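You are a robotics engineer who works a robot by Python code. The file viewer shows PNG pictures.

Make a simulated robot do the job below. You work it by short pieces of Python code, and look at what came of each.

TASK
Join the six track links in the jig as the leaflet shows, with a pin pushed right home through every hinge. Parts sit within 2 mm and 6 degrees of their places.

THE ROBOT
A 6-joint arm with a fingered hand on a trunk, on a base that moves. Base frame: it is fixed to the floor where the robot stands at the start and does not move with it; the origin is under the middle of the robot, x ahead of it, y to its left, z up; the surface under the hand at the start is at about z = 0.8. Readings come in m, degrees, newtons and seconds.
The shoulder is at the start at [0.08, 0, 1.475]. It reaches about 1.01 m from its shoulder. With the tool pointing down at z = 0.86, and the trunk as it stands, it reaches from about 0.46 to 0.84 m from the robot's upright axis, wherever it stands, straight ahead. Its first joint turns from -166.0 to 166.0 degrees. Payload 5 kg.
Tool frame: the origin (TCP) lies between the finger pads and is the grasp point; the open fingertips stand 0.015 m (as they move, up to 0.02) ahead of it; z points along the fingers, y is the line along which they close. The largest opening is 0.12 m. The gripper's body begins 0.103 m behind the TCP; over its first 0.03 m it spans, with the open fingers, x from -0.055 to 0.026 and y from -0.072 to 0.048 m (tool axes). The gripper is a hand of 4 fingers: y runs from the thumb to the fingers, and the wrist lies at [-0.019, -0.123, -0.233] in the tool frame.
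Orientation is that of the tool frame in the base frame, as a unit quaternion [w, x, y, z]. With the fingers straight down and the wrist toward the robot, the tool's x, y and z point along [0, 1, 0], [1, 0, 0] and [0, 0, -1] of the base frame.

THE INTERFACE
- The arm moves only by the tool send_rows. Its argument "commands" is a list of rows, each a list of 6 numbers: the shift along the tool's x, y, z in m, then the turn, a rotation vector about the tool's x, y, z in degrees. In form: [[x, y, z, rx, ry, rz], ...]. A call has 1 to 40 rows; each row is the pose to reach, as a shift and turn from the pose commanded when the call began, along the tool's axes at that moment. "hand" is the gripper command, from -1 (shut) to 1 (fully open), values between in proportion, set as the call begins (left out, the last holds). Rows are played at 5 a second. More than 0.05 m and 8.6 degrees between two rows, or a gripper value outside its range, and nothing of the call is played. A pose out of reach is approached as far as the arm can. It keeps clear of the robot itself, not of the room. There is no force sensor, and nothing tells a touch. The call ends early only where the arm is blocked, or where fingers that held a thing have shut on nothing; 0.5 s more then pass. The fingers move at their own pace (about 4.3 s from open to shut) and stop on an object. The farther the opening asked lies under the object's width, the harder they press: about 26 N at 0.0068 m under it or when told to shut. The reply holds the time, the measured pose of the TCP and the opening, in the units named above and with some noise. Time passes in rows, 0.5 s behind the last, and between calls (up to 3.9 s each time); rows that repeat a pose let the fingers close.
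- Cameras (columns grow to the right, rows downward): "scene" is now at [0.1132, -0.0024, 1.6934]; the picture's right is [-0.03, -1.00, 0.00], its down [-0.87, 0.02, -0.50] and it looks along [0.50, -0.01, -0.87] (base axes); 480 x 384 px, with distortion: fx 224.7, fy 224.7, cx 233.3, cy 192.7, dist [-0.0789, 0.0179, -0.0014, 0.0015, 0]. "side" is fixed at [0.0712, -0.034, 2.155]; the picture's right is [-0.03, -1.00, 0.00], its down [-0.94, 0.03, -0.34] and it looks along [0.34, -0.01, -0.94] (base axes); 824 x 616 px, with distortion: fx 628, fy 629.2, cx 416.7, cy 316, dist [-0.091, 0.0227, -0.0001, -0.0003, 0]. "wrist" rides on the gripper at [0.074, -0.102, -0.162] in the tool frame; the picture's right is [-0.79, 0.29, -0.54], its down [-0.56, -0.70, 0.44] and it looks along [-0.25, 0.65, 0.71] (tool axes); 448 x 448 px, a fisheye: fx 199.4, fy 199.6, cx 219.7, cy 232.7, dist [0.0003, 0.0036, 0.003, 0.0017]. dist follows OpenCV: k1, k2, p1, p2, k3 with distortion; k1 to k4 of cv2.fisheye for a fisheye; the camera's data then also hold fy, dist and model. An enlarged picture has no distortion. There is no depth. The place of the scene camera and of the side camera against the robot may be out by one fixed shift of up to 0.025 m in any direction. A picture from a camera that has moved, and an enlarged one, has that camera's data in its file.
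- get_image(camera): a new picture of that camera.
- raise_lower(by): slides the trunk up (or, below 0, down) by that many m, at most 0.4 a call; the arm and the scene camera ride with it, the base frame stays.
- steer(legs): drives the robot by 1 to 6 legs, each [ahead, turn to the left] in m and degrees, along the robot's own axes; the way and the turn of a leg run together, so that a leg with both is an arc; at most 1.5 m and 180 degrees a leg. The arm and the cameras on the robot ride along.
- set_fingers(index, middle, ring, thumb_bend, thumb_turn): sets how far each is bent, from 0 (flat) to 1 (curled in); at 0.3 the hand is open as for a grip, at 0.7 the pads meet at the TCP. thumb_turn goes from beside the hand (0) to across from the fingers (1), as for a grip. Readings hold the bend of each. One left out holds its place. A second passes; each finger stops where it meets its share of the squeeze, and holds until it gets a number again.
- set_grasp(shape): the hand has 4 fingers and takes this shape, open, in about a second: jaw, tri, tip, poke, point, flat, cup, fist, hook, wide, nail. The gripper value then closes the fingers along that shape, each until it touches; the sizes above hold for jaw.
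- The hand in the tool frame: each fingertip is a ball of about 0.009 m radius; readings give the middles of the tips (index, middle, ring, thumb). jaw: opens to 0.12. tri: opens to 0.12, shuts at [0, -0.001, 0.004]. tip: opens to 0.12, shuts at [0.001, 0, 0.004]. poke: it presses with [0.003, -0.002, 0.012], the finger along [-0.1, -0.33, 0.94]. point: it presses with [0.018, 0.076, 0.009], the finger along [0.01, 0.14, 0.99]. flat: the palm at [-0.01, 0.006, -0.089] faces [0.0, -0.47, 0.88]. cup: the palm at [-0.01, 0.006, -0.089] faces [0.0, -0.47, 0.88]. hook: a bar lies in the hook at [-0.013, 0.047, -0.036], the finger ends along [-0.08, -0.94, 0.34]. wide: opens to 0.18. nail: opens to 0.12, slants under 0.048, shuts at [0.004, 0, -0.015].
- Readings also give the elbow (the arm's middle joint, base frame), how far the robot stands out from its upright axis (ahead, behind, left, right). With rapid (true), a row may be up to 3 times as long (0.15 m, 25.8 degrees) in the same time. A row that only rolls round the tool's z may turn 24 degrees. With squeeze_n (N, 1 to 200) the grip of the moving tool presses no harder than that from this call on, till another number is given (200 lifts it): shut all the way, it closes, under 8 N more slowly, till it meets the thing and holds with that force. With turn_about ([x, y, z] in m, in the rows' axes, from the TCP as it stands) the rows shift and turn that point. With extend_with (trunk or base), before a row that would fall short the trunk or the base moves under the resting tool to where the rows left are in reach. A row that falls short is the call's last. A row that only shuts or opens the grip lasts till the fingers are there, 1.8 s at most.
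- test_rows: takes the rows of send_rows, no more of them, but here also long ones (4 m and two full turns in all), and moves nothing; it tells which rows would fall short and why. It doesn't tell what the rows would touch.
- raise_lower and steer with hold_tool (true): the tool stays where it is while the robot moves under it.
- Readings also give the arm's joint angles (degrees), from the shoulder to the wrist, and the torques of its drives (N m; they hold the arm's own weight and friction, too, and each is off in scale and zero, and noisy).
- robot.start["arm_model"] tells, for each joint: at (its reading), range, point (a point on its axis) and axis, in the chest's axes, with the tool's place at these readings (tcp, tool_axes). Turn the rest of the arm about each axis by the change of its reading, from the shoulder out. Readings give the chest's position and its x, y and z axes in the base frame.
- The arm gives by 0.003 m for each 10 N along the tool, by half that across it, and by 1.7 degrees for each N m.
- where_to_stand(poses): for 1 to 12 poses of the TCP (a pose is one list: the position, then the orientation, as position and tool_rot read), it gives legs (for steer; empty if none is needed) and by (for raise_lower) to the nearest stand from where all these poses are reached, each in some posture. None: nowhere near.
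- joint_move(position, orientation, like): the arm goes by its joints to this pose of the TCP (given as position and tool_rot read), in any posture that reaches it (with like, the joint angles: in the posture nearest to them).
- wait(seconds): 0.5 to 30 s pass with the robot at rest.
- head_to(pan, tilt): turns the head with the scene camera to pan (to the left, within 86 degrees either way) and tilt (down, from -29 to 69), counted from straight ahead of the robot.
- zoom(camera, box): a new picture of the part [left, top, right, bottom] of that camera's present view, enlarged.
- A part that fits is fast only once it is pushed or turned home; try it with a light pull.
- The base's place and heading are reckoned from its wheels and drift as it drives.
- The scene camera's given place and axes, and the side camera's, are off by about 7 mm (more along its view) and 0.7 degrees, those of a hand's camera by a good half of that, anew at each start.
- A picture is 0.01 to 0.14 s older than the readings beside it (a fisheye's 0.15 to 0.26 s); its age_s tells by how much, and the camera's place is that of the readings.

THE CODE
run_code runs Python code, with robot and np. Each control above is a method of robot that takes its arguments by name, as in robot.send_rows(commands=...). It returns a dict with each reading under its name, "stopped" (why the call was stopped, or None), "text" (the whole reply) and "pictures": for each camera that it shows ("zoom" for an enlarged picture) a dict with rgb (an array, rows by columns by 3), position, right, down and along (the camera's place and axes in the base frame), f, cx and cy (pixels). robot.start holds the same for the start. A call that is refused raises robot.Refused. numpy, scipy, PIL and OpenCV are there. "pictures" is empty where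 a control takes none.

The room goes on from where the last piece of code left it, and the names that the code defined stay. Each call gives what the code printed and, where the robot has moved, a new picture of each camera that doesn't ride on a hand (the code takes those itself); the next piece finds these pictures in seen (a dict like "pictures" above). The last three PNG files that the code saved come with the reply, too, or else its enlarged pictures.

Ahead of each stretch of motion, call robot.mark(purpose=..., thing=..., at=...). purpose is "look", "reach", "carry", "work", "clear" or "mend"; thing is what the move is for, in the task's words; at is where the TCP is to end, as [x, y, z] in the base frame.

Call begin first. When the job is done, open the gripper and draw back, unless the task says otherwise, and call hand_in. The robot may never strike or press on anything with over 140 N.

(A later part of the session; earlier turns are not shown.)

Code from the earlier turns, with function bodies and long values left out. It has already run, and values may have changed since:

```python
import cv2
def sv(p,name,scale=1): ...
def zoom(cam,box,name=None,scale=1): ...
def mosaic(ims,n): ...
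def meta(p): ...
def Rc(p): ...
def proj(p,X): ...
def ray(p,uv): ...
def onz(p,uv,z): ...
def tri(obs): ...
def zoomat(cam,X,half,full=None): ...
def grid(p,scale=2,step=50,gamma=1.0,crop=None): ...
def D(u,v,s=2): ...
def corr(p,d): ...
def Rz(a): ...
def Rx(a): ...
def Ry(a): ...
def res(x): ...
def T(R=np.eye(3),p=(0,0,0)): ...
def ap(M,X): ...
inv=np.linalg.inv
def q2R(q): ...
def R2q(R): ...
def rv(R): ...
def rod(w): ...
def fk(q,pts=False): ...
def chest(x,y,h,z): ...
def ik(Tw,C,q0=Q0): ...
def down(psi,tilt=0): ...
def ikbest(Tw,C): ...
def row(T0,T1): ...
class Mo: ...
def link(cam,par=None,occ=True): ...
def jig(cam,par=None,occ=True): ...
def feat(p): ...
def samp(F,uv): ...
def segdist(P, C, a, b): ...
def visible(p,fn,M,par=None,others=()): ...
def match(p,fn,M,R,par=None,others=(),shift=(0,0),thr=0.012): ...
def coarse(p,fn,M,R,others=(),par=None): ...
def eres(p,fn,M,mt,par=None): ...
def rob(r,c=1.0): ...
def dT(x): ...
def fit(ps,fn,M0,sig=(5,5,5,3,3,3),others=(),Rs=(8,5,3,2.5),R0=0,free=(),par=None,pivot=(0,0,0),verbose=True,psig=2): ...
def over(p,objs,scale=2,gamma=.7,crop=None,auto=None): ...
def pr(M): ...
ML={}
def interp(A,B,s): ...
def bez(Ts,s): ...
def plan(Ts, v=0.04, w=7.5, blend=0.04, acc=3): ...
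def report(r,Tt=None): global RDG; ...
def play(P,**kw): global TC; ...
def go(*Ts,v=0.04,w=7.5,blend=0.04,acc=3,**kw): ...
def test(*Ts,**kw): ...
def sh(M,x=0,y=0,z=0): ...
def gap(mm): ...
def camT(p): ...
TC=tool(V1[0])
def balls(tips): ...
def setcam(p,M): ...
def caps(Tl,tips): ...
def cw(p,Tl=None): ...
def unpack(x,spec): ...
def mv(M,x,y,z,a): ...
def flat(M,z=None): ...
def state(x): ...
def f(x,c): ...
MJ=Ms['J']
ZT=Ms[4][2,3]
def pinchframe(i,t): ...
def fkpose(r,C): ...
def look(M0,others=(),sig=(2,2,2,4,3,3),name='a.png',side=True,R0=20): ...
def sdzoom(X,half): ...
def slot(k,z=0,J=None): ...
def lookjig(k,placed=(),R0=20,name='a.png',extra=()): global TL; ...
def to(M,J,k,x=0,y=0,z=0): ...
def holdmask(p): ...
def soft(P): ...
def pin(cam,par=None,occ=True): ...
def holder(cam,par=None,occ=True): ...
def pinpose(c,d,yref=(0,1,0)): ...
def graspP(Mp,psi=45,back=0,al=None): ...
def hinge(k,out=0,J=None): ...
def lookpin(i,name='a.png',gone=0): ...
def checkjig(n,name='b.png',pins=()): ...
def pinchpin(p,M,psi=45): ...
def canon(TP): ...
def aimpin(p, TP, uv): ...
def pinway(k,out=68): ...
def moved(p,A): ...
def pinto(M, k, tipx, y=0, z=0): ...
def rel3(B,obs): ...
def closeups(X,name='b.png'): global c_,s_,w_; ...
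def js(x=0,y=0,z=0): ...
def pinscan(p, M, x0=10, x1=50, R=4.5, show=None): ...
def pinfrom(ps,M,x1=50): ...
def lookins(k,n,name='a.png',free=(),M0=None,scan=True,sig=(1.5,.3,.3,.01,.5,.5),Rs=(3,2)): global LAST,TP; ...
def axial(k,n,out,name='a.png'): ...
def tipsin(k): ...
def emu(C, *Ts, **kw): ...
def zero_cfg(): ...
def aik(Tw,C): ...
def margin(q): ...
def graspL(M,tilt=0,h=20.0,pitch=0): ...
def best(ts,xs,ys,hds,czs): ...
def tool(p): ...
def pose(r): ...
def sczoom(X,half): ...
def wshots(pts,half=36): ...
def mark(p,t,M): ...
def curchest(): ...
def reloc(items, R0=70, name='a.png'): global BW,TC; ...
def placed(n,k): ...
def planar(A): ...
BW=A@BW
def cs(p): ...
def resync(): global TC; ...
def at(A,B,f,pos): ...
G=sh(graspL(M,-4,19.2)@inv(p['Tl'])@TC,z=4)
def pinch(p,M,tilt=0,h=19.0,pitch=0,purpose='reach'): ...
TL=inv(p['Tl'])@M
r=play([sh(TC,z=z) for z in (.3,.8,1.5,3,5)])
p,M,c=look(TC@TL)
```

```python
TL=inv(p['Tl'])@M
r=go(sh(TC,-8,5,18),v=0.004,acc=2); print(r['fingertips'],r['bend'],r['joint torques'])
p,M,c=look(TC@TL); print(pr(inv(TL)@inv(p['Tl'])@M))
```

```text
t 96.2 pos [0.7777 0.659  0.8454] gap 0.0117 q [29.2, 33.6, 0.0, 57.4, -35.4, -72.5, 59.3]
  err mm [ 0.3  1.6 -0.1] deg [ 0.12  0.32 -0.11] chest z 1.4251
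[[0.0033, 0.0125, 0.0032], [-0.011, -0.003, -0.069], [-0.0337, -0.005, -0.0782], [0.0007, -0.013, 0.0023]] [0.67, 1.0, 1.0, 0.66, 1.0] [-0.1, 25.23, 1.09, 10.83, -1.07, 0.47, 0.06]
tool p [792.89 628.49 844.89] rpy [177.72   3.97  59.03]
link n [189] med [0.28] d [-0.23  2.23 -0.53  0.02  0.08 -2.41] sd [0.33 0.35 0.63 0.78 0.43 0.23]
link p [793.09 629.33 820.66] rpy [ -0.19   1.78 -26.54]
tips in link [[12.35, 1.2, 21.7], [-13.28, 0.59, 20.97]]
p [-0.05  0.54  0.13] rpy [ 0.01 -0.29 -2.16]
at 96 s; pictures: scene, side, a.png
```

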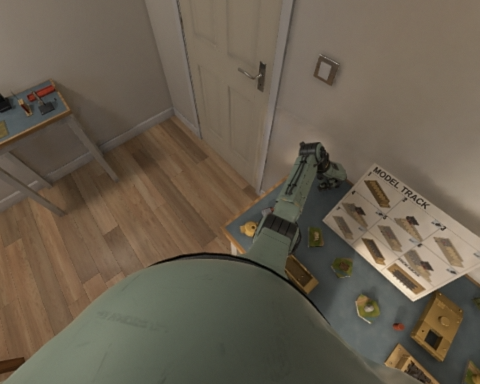

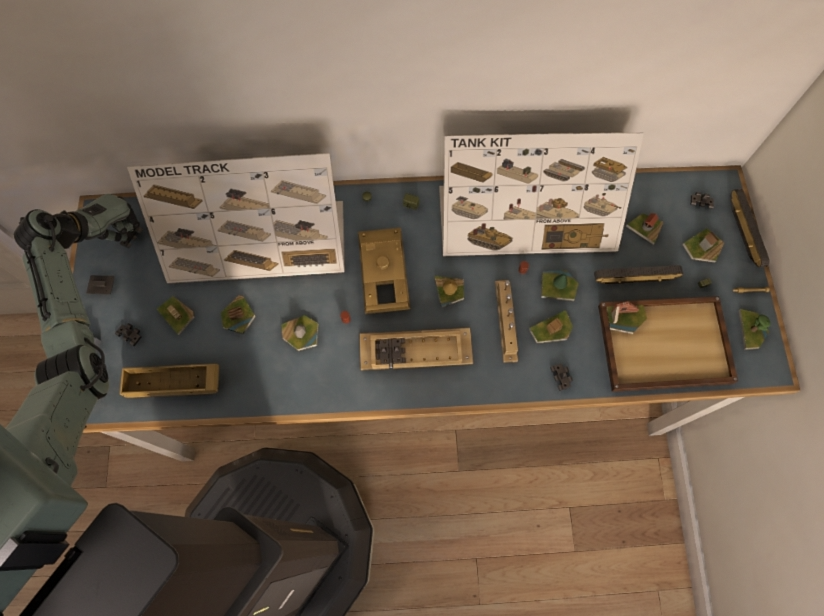

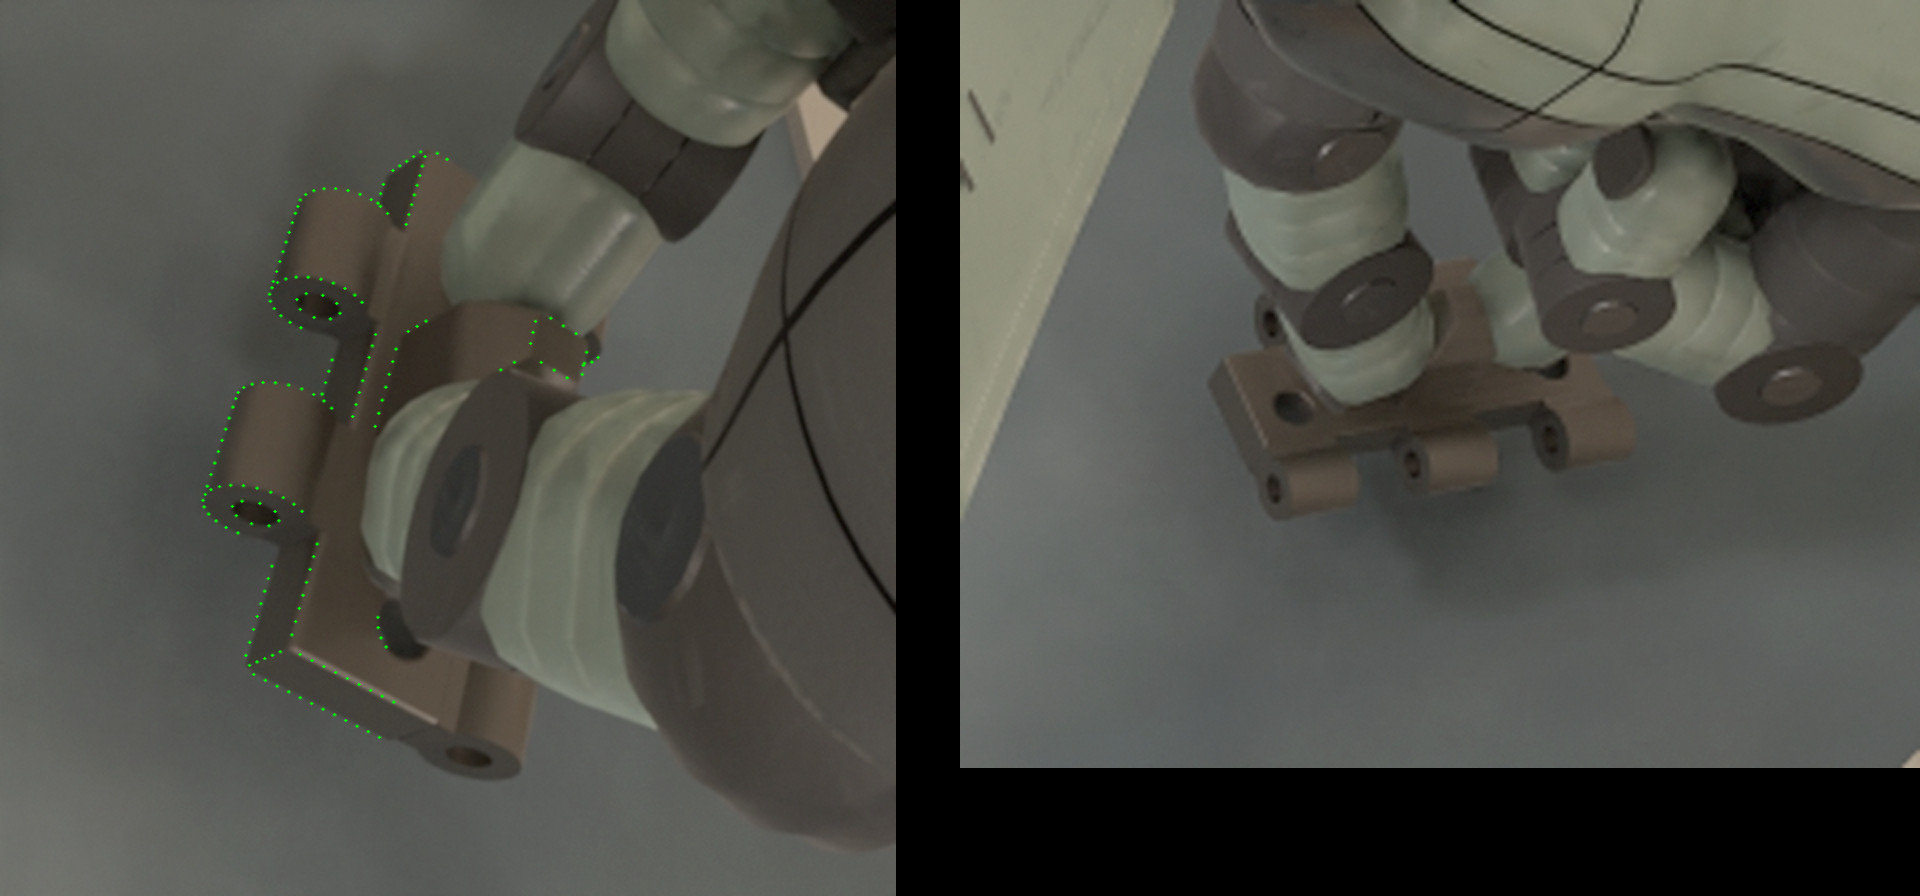

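```python
TL=inv(p['Tl'])@M
G=sh(slot(2,17)@inv(TL),y=-2.5)
way=[at(TC,G,0,[.765,.64,.89]),at(TC,G,0,[.63,.62,.92]),at(TC,G,.4,[.59,.38,.925]),at(TC,G,.8,[.55,.12,.925]),sh(G,y=-4,z=42),G]
if test(*way,v=.035,blend=.06):
    mark('carry','track link',G)
    P_=plan([TC,*way[:-1],sh(G,z=12),G],v=.035,blend=.06)
    print([(q[:3,3]*1000).round(0).tolist() for q in P_[-7:]])
    r=play(soft(P_)); print(r['fingertips'],r['bend'],r['joint torques'])
    P,M,J=lookjig(2,[0,1],R0=30,extra=[(pin,hinge(0))])
```

```text
28 rows: every row is in reach
[[535.0, 83.0, 923.0], [522.0, 51.0, 921.0], [509.0, 20.0, 920.0], [497.0, -12.0, 917.0], [484.0, -42.0, 908.0], [483.0, -43.0, 886.0], [483.0, -42.0, 874.0]]
t 102.5 pos [ 0.4835 -0.0194  0.8739] gap 0.0116 q [120.1, 22.0, 0.0, 80.7, 34.9, -80.5, -63.8]
  err mm [-0.  -0.5 -0.5] deg [-0.11  0.03  0.12] chest z 1.4250
[[0.0033, 0.0125, 0.0032], [-0.011, -0.003, -0.069], [-0.0337, -0.005, -0.0782], [0.0007, -0.013, 0.0023]] [0.67, 1.0, 1.0, 0.66, 1.0] [-0.94, 21.17, 0.61, 10.83, 1.39, 0.47, 0.12]
tool p [483.76 -42.46 873.51] rpy [175.98   3.87  86.95]
link n [234] med [0.3] d [-0.04  0.11  0.07  0.38  0.68 -0.63] sd [0.21 0.2  0.36 0.43 0.36 0.22]
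jig n [90, 112, 75] med [0.25, 0.33, 0.31] d [ 5.34 -1.    0.76  0.03  0.13  0.13] sd [0.1  0.07 0.19 0.13 0.13 0.08]
tips in link [[12.35, 1.25, 21.77], [-13.26, 0.34, 20.74]]
jig p [489.09 -53.77 833.98] rpy [0.03 0.13 1.56]
link in slot p [-4.79 -1.48 15.36] rpy [ 0.11  0.6  -0.7 ]
link n [287, 288] med [0.41, 0.4] d [ 0.22  0.38 -0.06 -0.02 -0.06 -0.24] sd [0.1  0.07 0.14 0.21 0.15 0.13]
neighbour in slot p [ 0.22  0.38 -0.06] rpy [-0.02 -0.06 -0.24]
at 102 s; pictures: scene, side, a.png
```

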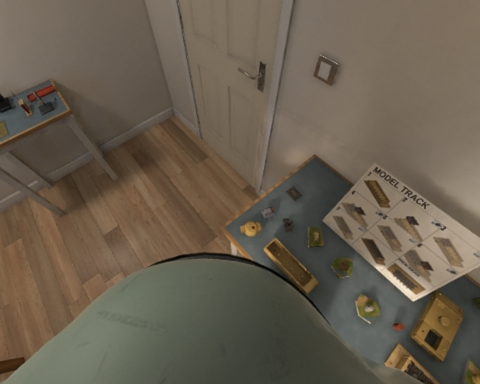

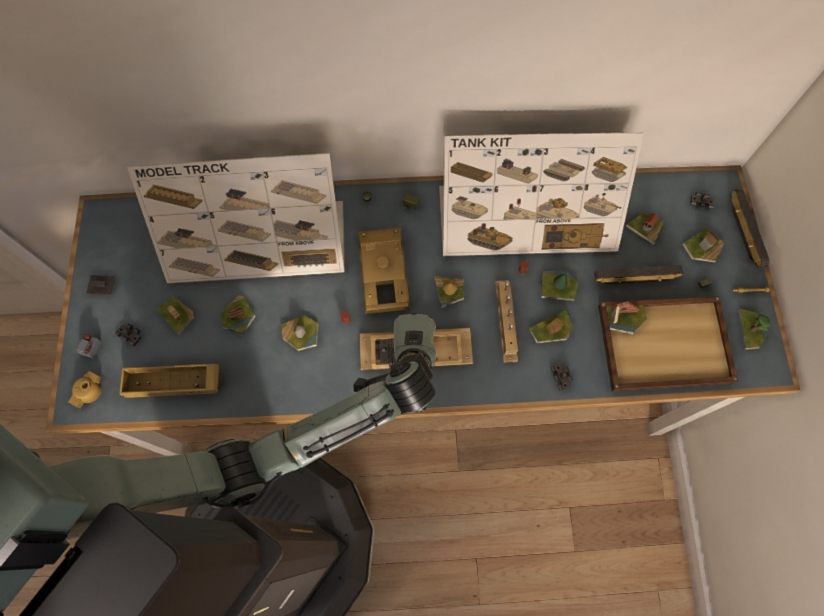

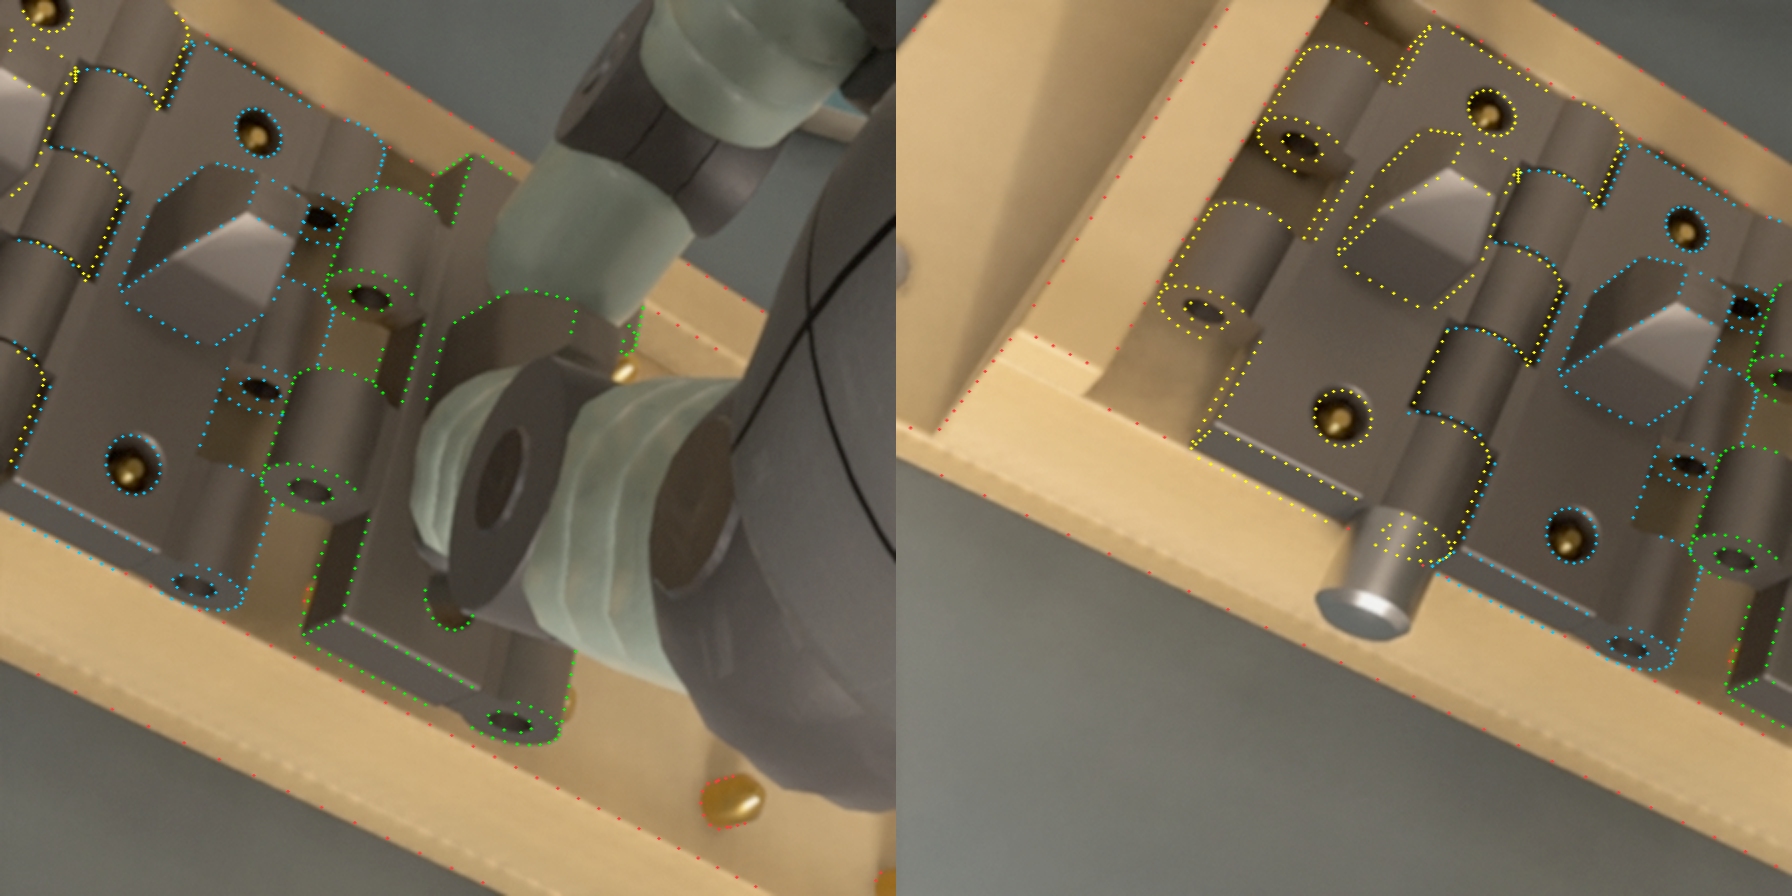

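```python
def rebase(J,M):
    global BW,TC
    A=planar(flat(MJ)@inv(flat(J))); BW=A@BW; TC=A@TC; return A@J,A@M
BWL=BW.copy()
J,M=rebase(J,M)
G=to(M,J,2,0.1,0.1,12.2)
mark('carry','track link',G)
r=play(soft([G]))
P,M,J=lookjig(2,[0,1],extra=[(pin,hinge(0))])
```

```text
t 103.3 pos [ 0.4884 -0.0152  0.8713] gap 0.0116 q [119.9, 22.0, 0.0, 80.0, 35.7, -79.9, -64.5]
  err mm [0.4 1.8 0. ] deg [ 0.02 -0.09 -0.06] chest z 1.4250
tool p [483.27 -38.42 869.25] rpy [175.26   3.61  87.37]
link n [224] med [0.25] d [-0.02  0.03  0.02 -0.02  0.05 -0.04] sd [0.22 0.21 0.37 0.44 0.38 0.22]
jig n [86, 115, 103] med [0.28, 0.26, 0.26] d [ 0.77  1.03 -1.42  0.14  0.04  0.08] sd [0.09 0.08 0.17 0.14 0.13 0.08]
tips in link [[12.37, 1.23, 21.76], [-13.24, 0.3, 20.7]]
jig p [484.47 -51.86 831.8 ] rpy [0.14 0.04 1.51]
link in slot p [-0.33  0.67 13.29] rpy [ 0.18  0.   -0.22]
link n [261, 273] med [0.36, 0.37] d [ 0.2   0.34 -0.04 -0.05 -0.09 -0.2 ] sd [0.1  0.07 0.14 0.21 0.15 0.13]
neighbour in slot p [ 0.2   0.34 -0.04] rpy [-0.05 -0.09 -0.2 ]
at 103 s; pictures: scene, side, a.png
```

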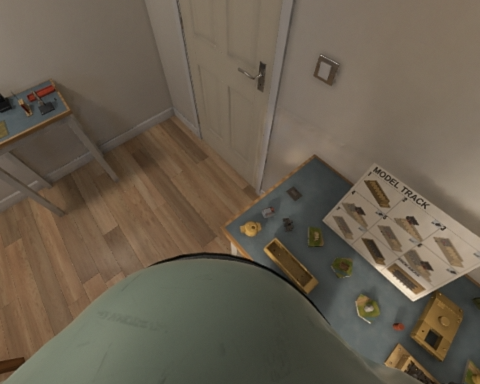

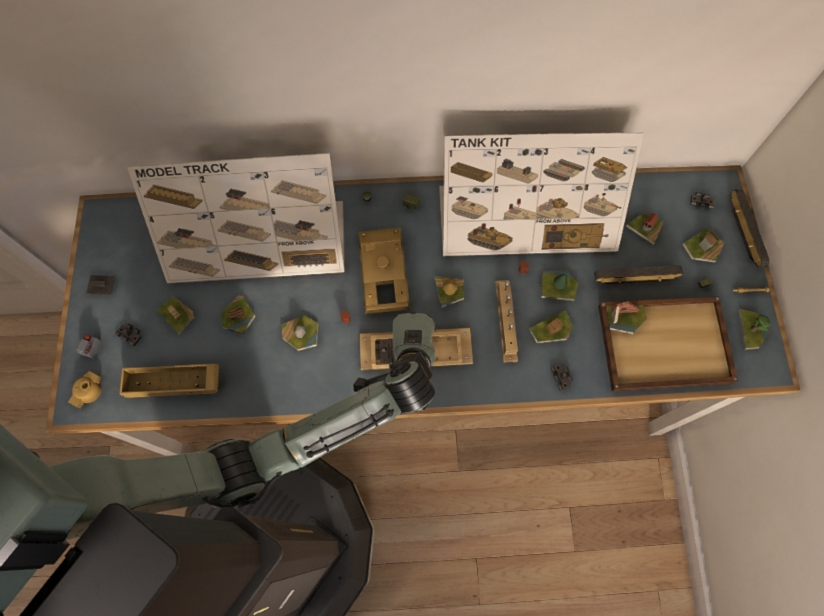

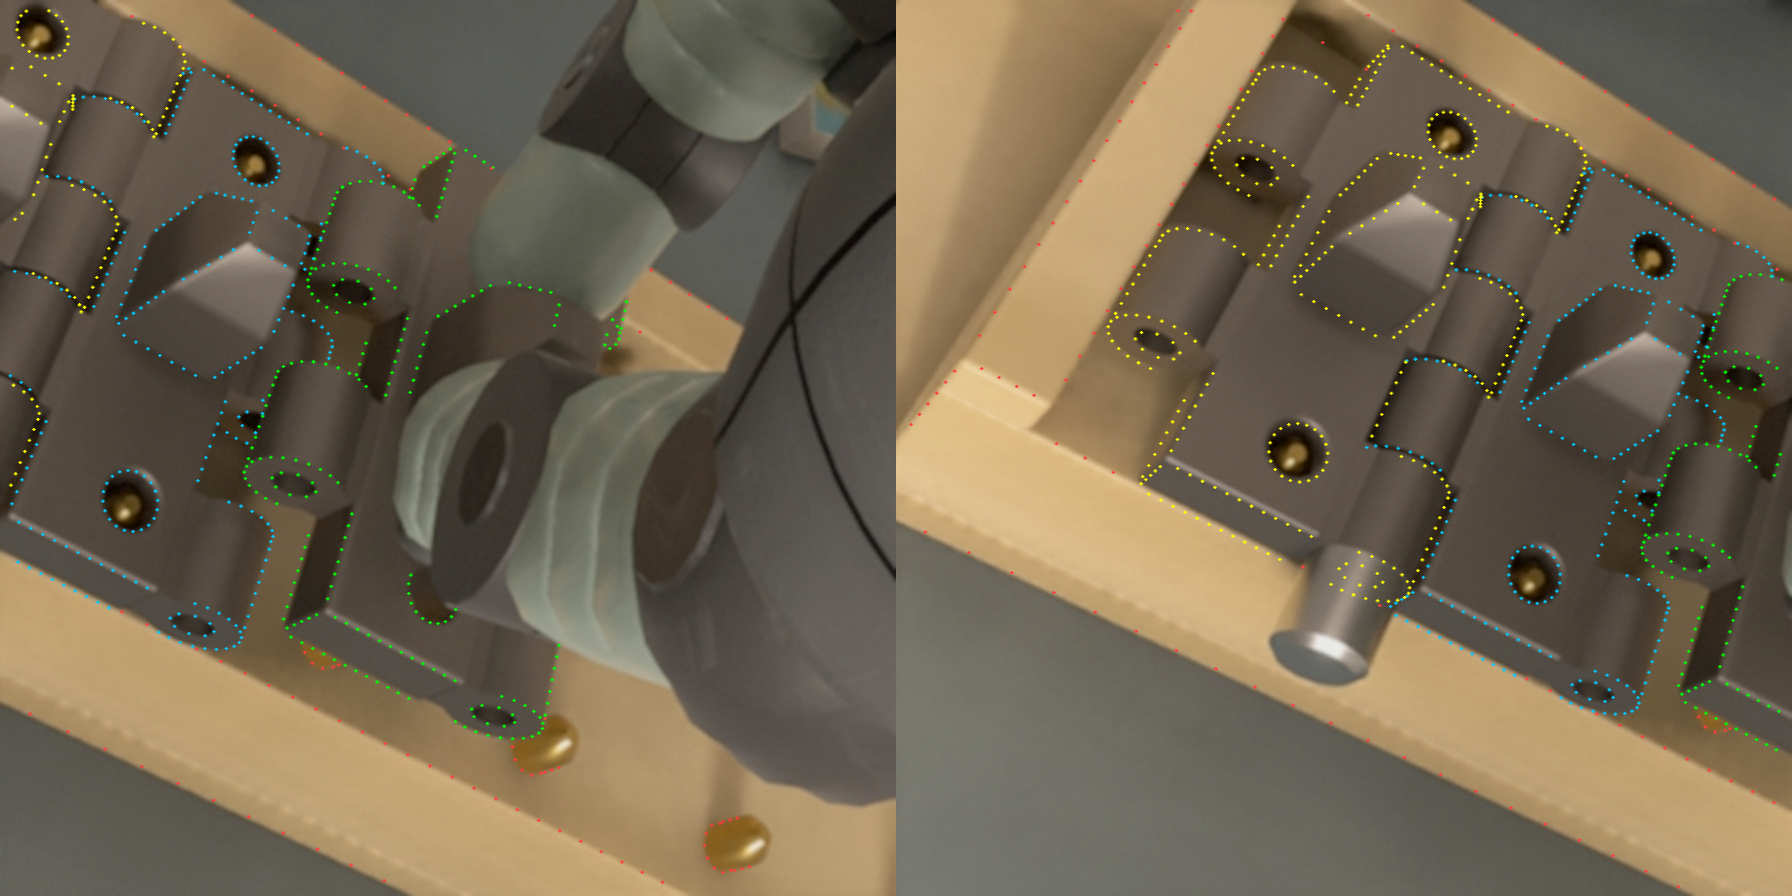

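```python
import inspect
P,M,J=lookjig(2,[0,1],extra=[(pin,hinge(0))])
```

```text
tool p [483.27 -38.42 869.25] rpy [175.26   3.61  87.37]
link n [222] med [0.25] d [-0.02  0.02  0.04  0.    0.02 -0.  ] sd [0.22 0.21 0.37 0.44 0.38 0.22]
jig n [86, 116, 103] med [0.27, 0.27, 0.26] d [ 0.77  1.03 -1.42  0.14  0.04  0.08] sd [0.09 0.08 0.17 0.14 0.13 0.08]
tips in link [[12.39, 1.21, 21.72], [-13.22, 0.29, 20.66]]
jig p [484.48 -51.86 831.8 ] rpy [0.14 0.04 1.51]
link in slot p [-0.36  0.69 13.34] rpy [ 0.19  0.02 -0.22]
link n [262, 273] med [0.36, 0.38] d [ 0.2   0.34 -0.03 -0.05 -0.09 -0.19] sd [0.1  0.07 0.14 0.21 0.15 0.13]
neighbour in slot p [ 0.2   0.34 -0.03] rpy [-0.05 -0.09 -0.19]
at 103 s; pictures: a.png
```

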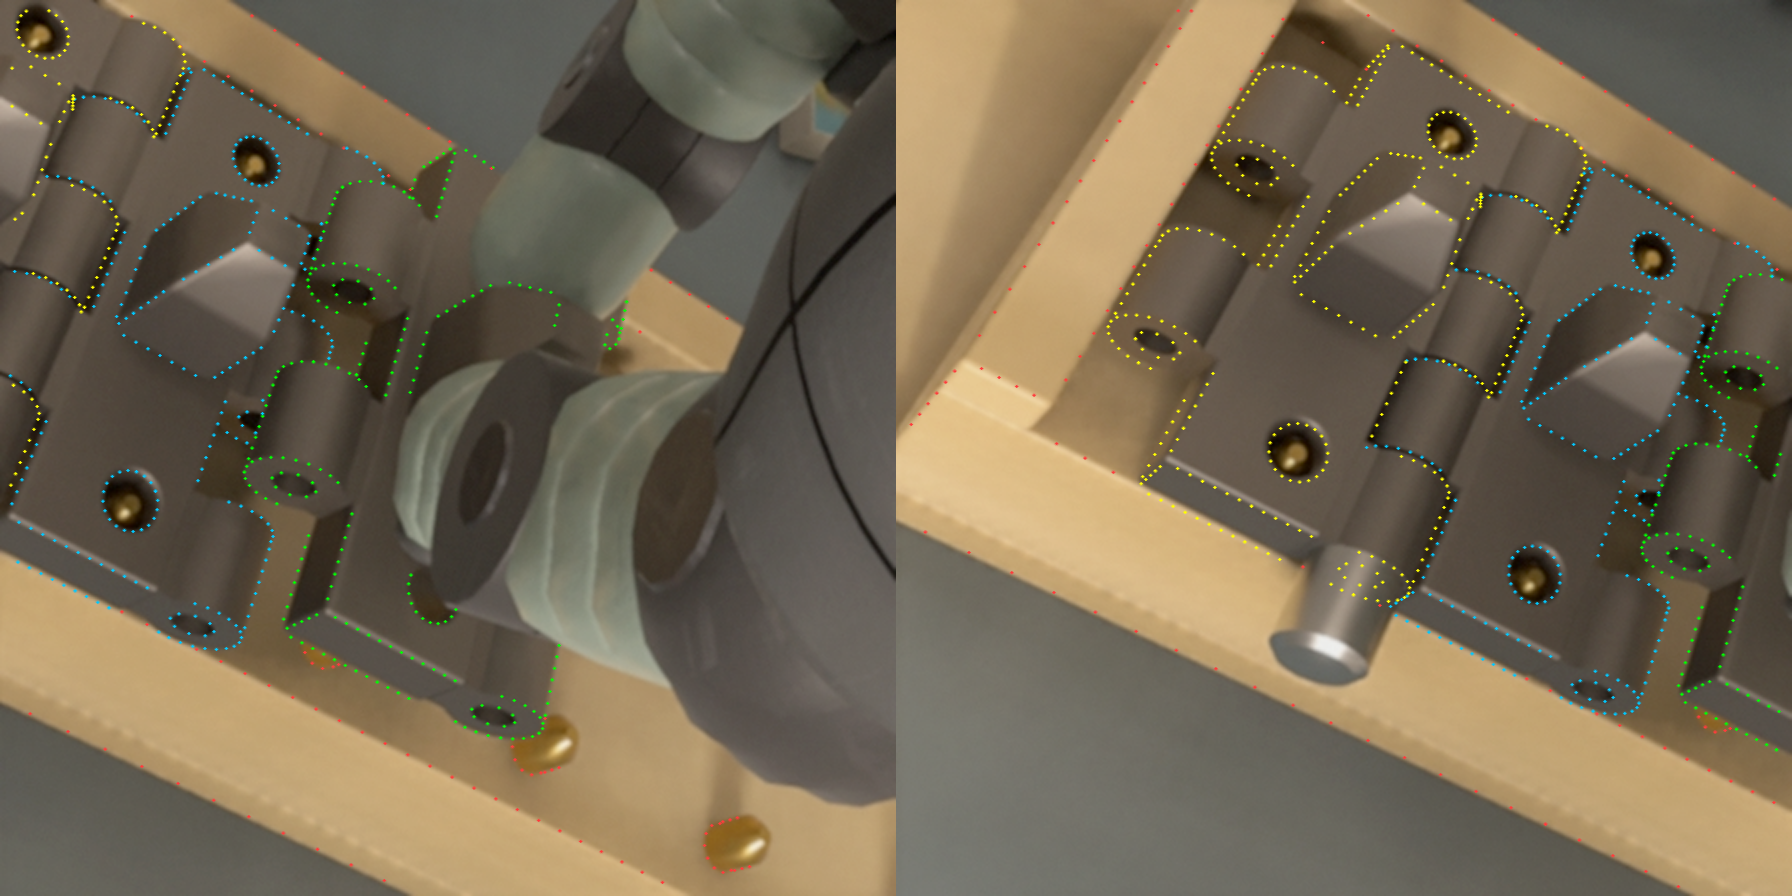

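```python
mark('carry','track link',to(M,J,2,0.1,0.1,0))
r=play([to(M,J,2,0.15,0.15,z) for z in (11.5,9.5,7.5,6.5,6.3)]); print(r['fingertips'],r['joint torques'])
P,M,J=lookjig(2,[0,1],extra=[(pin,hinge(0))])
```

```text
t 104.4 pos [ 0.488  -0.0169  0.8658] gap 0.0117 q [119.9, 22.0, 0.0, 78.9, 35.9, -79.0, -65.2]
  err mm [-0.6  0.5  1.6] deg [ 0.21 -0.06 -0.28] chest z 1.4251
[[0.0029, 0.0114, 0.004], [-0.011, -0.003, -0.069], [-0.0337, -0.005, -0.0782], [0.0007, -0.013, 0.0023]] [-0.37, 20.45, 0.85, 9.19, 1.41, 0.44, 0.19]
tool p [482.89 -40.04 864.61] rpy [175.17   3.67  87.32]
link n [212] med [0.35] d [-0.08 -0.02  0.04 -0.1  -2.    0.28] sd [0.23 0.23 0.4  0.5  0.38 0.21]
jig n [96, 119, 106] med [0.31, 0.26, 0.26] d [-0.3   0.26 -0.6   0.14  0.03  0.05] sd [0.09 0.07 0.16 0.14 0.13 0.08]
tips in link [[11.47, 0.79, 20.43], [-13.08, 0.37, 21.08]]
jig p [483.43 -52.65 832.62] rpy [0.14 0.03 1.48]
link in slot p [ 0.91 -0.25  7.93] rpy [ 0.02 -2.06  0.05]
link n [269, 269] med [0.34, 0.35] d [ 0.24  0.3  -0.02 -0.1  -0.08 -0.  ] sd [0.1  0.07 0.13 0.2  0.15 0.12]
neighbour in slot p [ 0.24  0.3  -0.02] rpy [-0.1  -0.08 -0.  ]
at 104 s; pictures: scene, side, a.png
```

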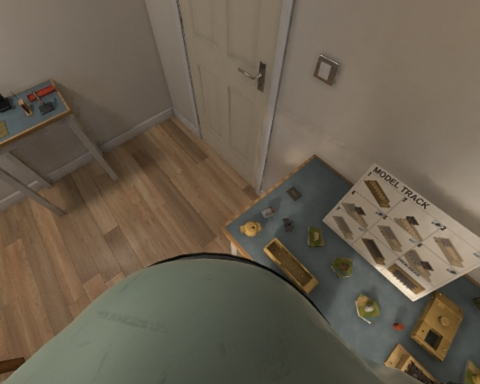

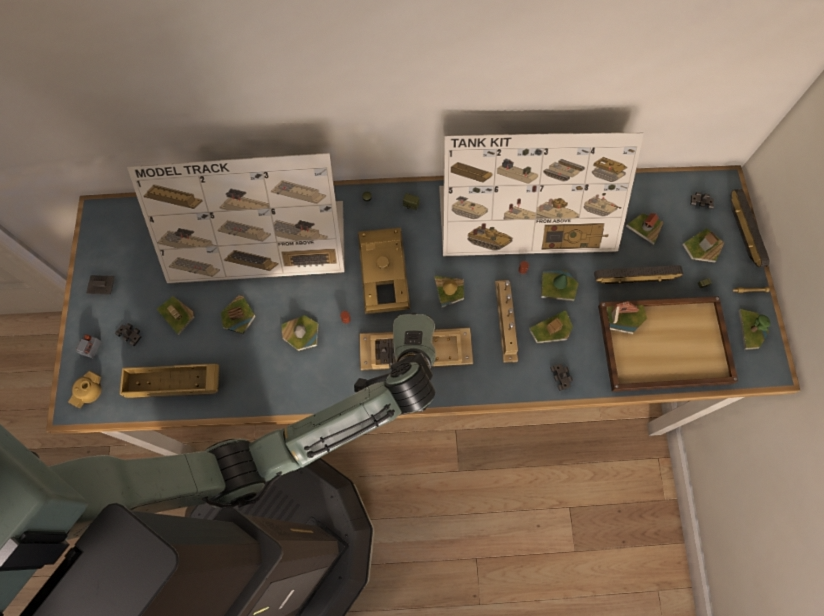

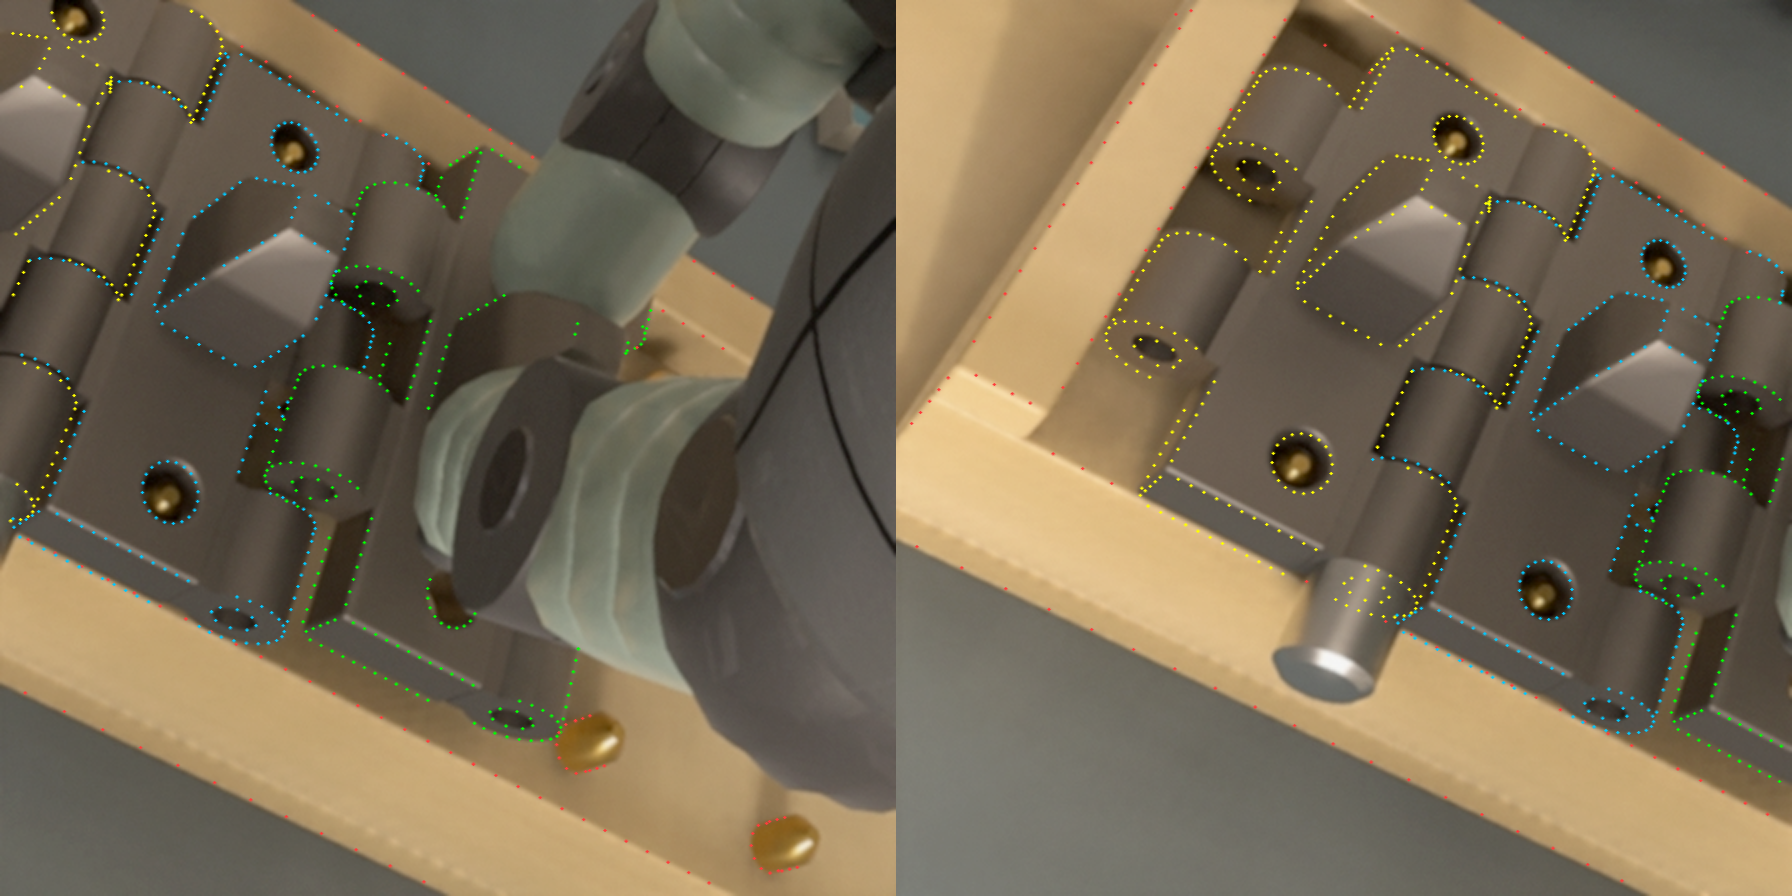

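```python
P,M,J=lookjig(2,[0,1],extra=[(pin,hinge(0))],name='b.png')
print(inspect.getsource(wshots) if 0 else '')
V,F=wshots([ap(M,[-.012,.014,.002]),ap(M,[.012,.014,.002])],[18,18])
sv(mosaic([cv2.resize(cw(v)['rgb'],(900,900)) for v in V],2),'a.png')
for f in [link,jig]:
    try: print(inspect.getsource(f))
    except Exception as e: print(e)
```

```text
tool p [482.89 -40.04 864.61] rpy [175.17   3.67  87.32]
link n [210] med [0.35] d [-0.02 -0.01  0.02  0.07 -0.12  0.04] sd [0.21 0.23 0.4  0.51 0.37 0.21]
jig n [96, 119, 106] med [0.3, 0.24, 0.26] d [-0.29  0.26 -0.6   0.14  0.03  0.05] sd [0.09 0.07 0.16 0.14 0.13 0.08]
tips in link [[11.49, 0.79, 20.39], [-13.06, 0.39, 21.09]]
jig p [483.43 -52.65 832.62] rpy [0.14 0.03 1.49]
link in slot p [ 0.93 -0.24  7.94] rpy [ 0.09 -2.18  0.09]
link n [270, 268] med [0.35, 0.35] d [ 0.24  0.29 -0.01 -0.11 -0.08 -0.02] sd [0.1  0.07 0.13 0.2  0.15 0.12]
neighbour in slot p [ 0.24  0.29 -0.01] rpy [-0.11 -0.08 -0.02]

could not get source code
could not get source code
at 104 s; pictures: b.png, a.png
```

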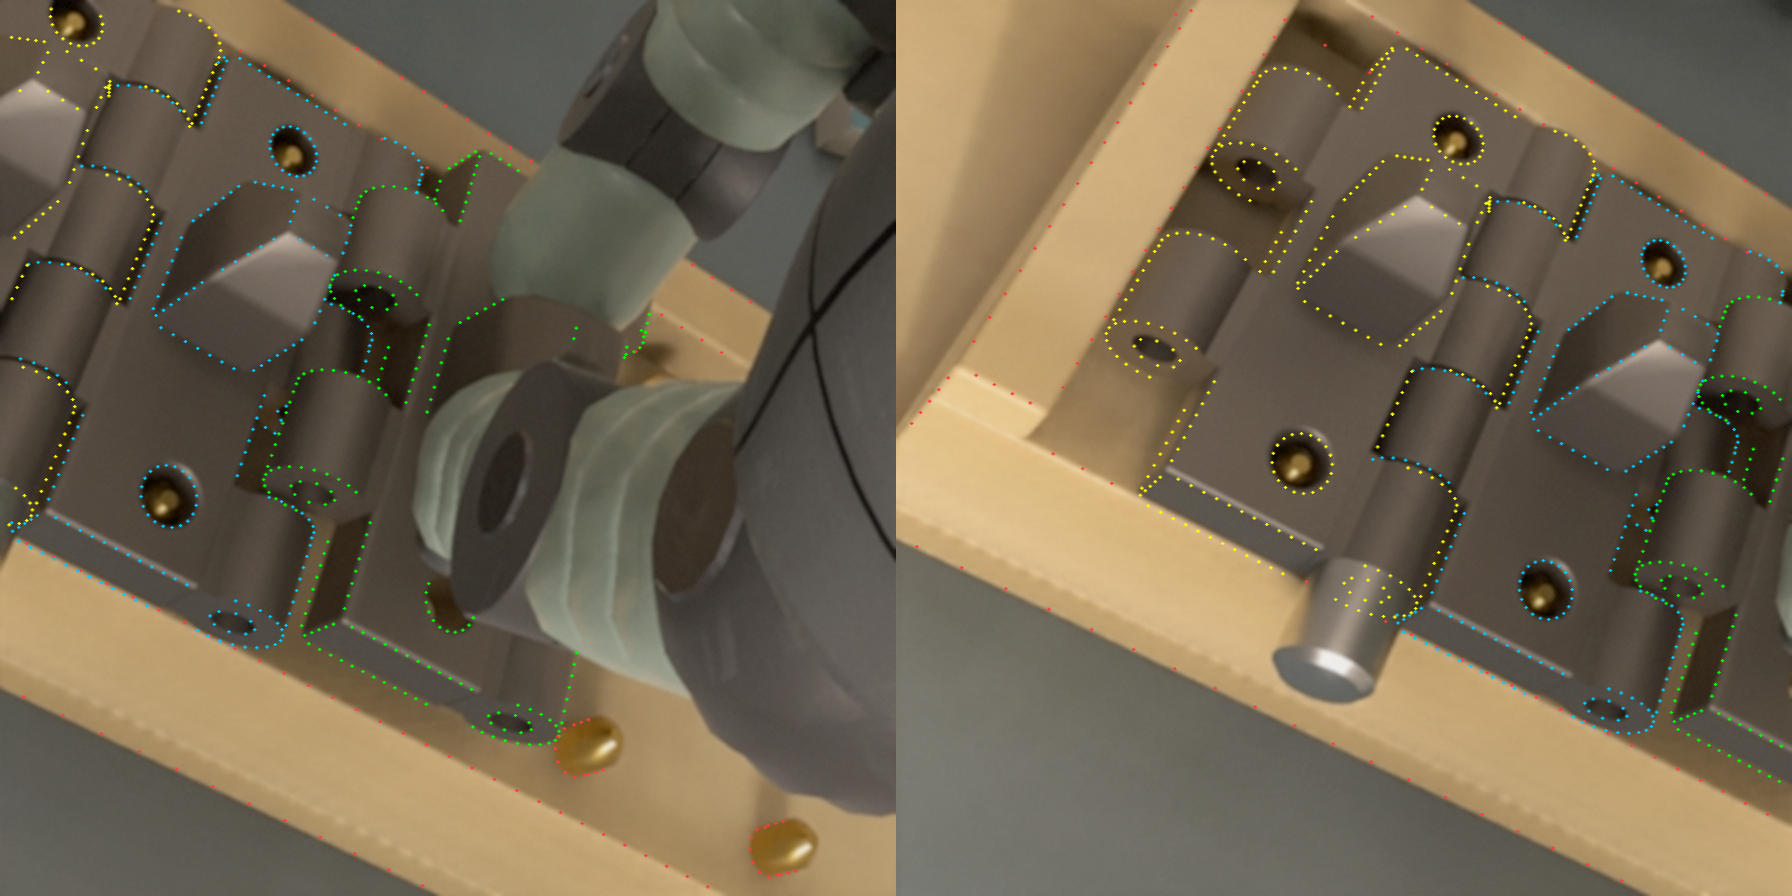

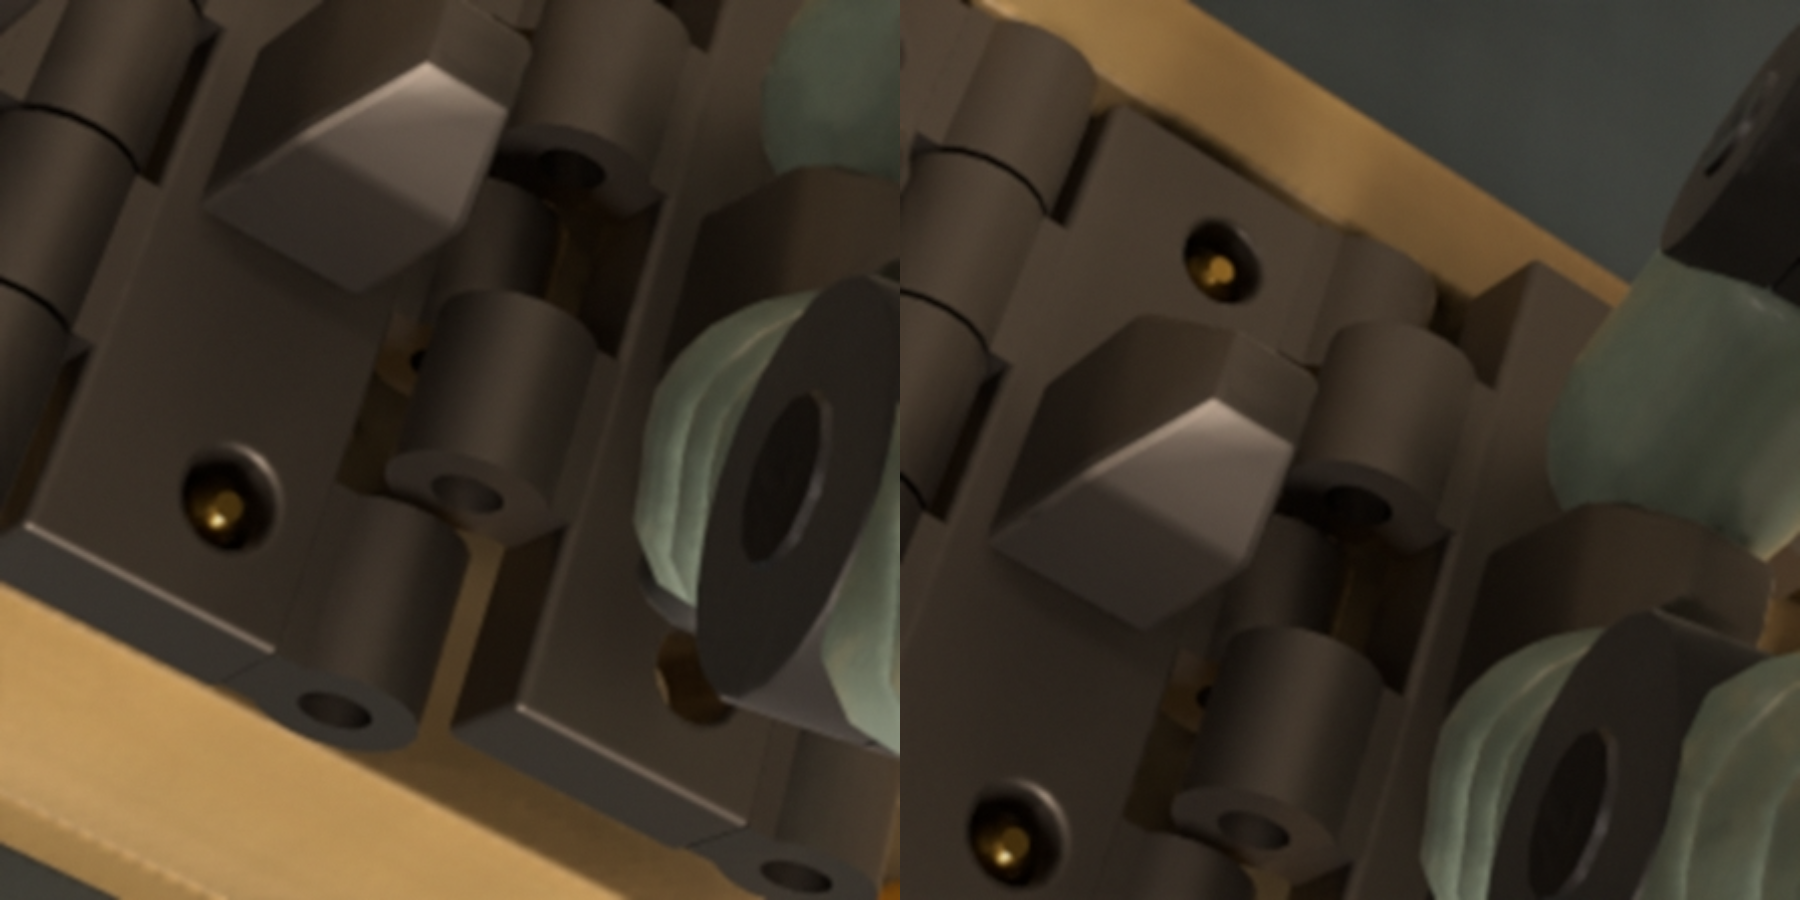

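```python
mark('carry','track link',to(M,J,2,0.1,0.1,0))
a=js(-0.3,0.1,1.6); b=js(-0.7,0.2,2.2)
r=play([a,b,b]); print(r['fingertips'],r['joint torques'])
P,M,J=lookjig(2,[0,1],extra=[(pin,hinge(0))])
```

```text
t 105.0 pos [ 0.488  -0.017   0.8668] gap 0.0117 q [119.9, 22.0, 0.0, 79.2, 35.8, -79.3, -65.0]
  err mm [0.1 0.3 0.4] deg [ 0.21 -0.06 -0.28] chest z 1.4250
[[0.0029, 0.0114, 0.004], [-0.011, -0.003, -0.069], [-0.0337, -0.005, -0.0782], [0.0007, -0.013, 0.0023]] [-0.65, 21.01, 0.61, 10.35, 1.51, 0.49, 0.15]
tool p [482.89 -39.24 866.36] rpy [175.23   3.65  87.35]
link n [217] med [0.39] d [ 0.04  0.04 -0.25  0.11  0.97 -0.37] sd [0.22 0.25 0.42 0.53 0.38 0.22]
jig n [89, 105, 93] med [0.33, 0.38, 0.23] d [0.64 0.39 1.13 0.13 0.02 0.07] sd [0.09 0.08 0.17 0.14 0.13 0.09]
tips in link [[11.42, 0.83, 20.83], [-13.13, 0.27, 21.12]]
jig p [484.36 -52.5  834.35] rpy [0.13 0.02 1.5 ]
link in slot p [-0.29  0.51  7.7 ] rpy [ 0.25 -1.14 -0.28]
link n [268, 261] med [0.32, 0.4] d [ 0.23  0.28 -0.   -0.08 -0.05  0.  ] sd [0.1  0.07 0.13 0.2  0.16 0.12]
neighbour in slot p [ 0.23  0.28 -0.  ] rpy [-0.08 -0.05  0.  ]
at 105 s; pictures: scene, side, a.png
```

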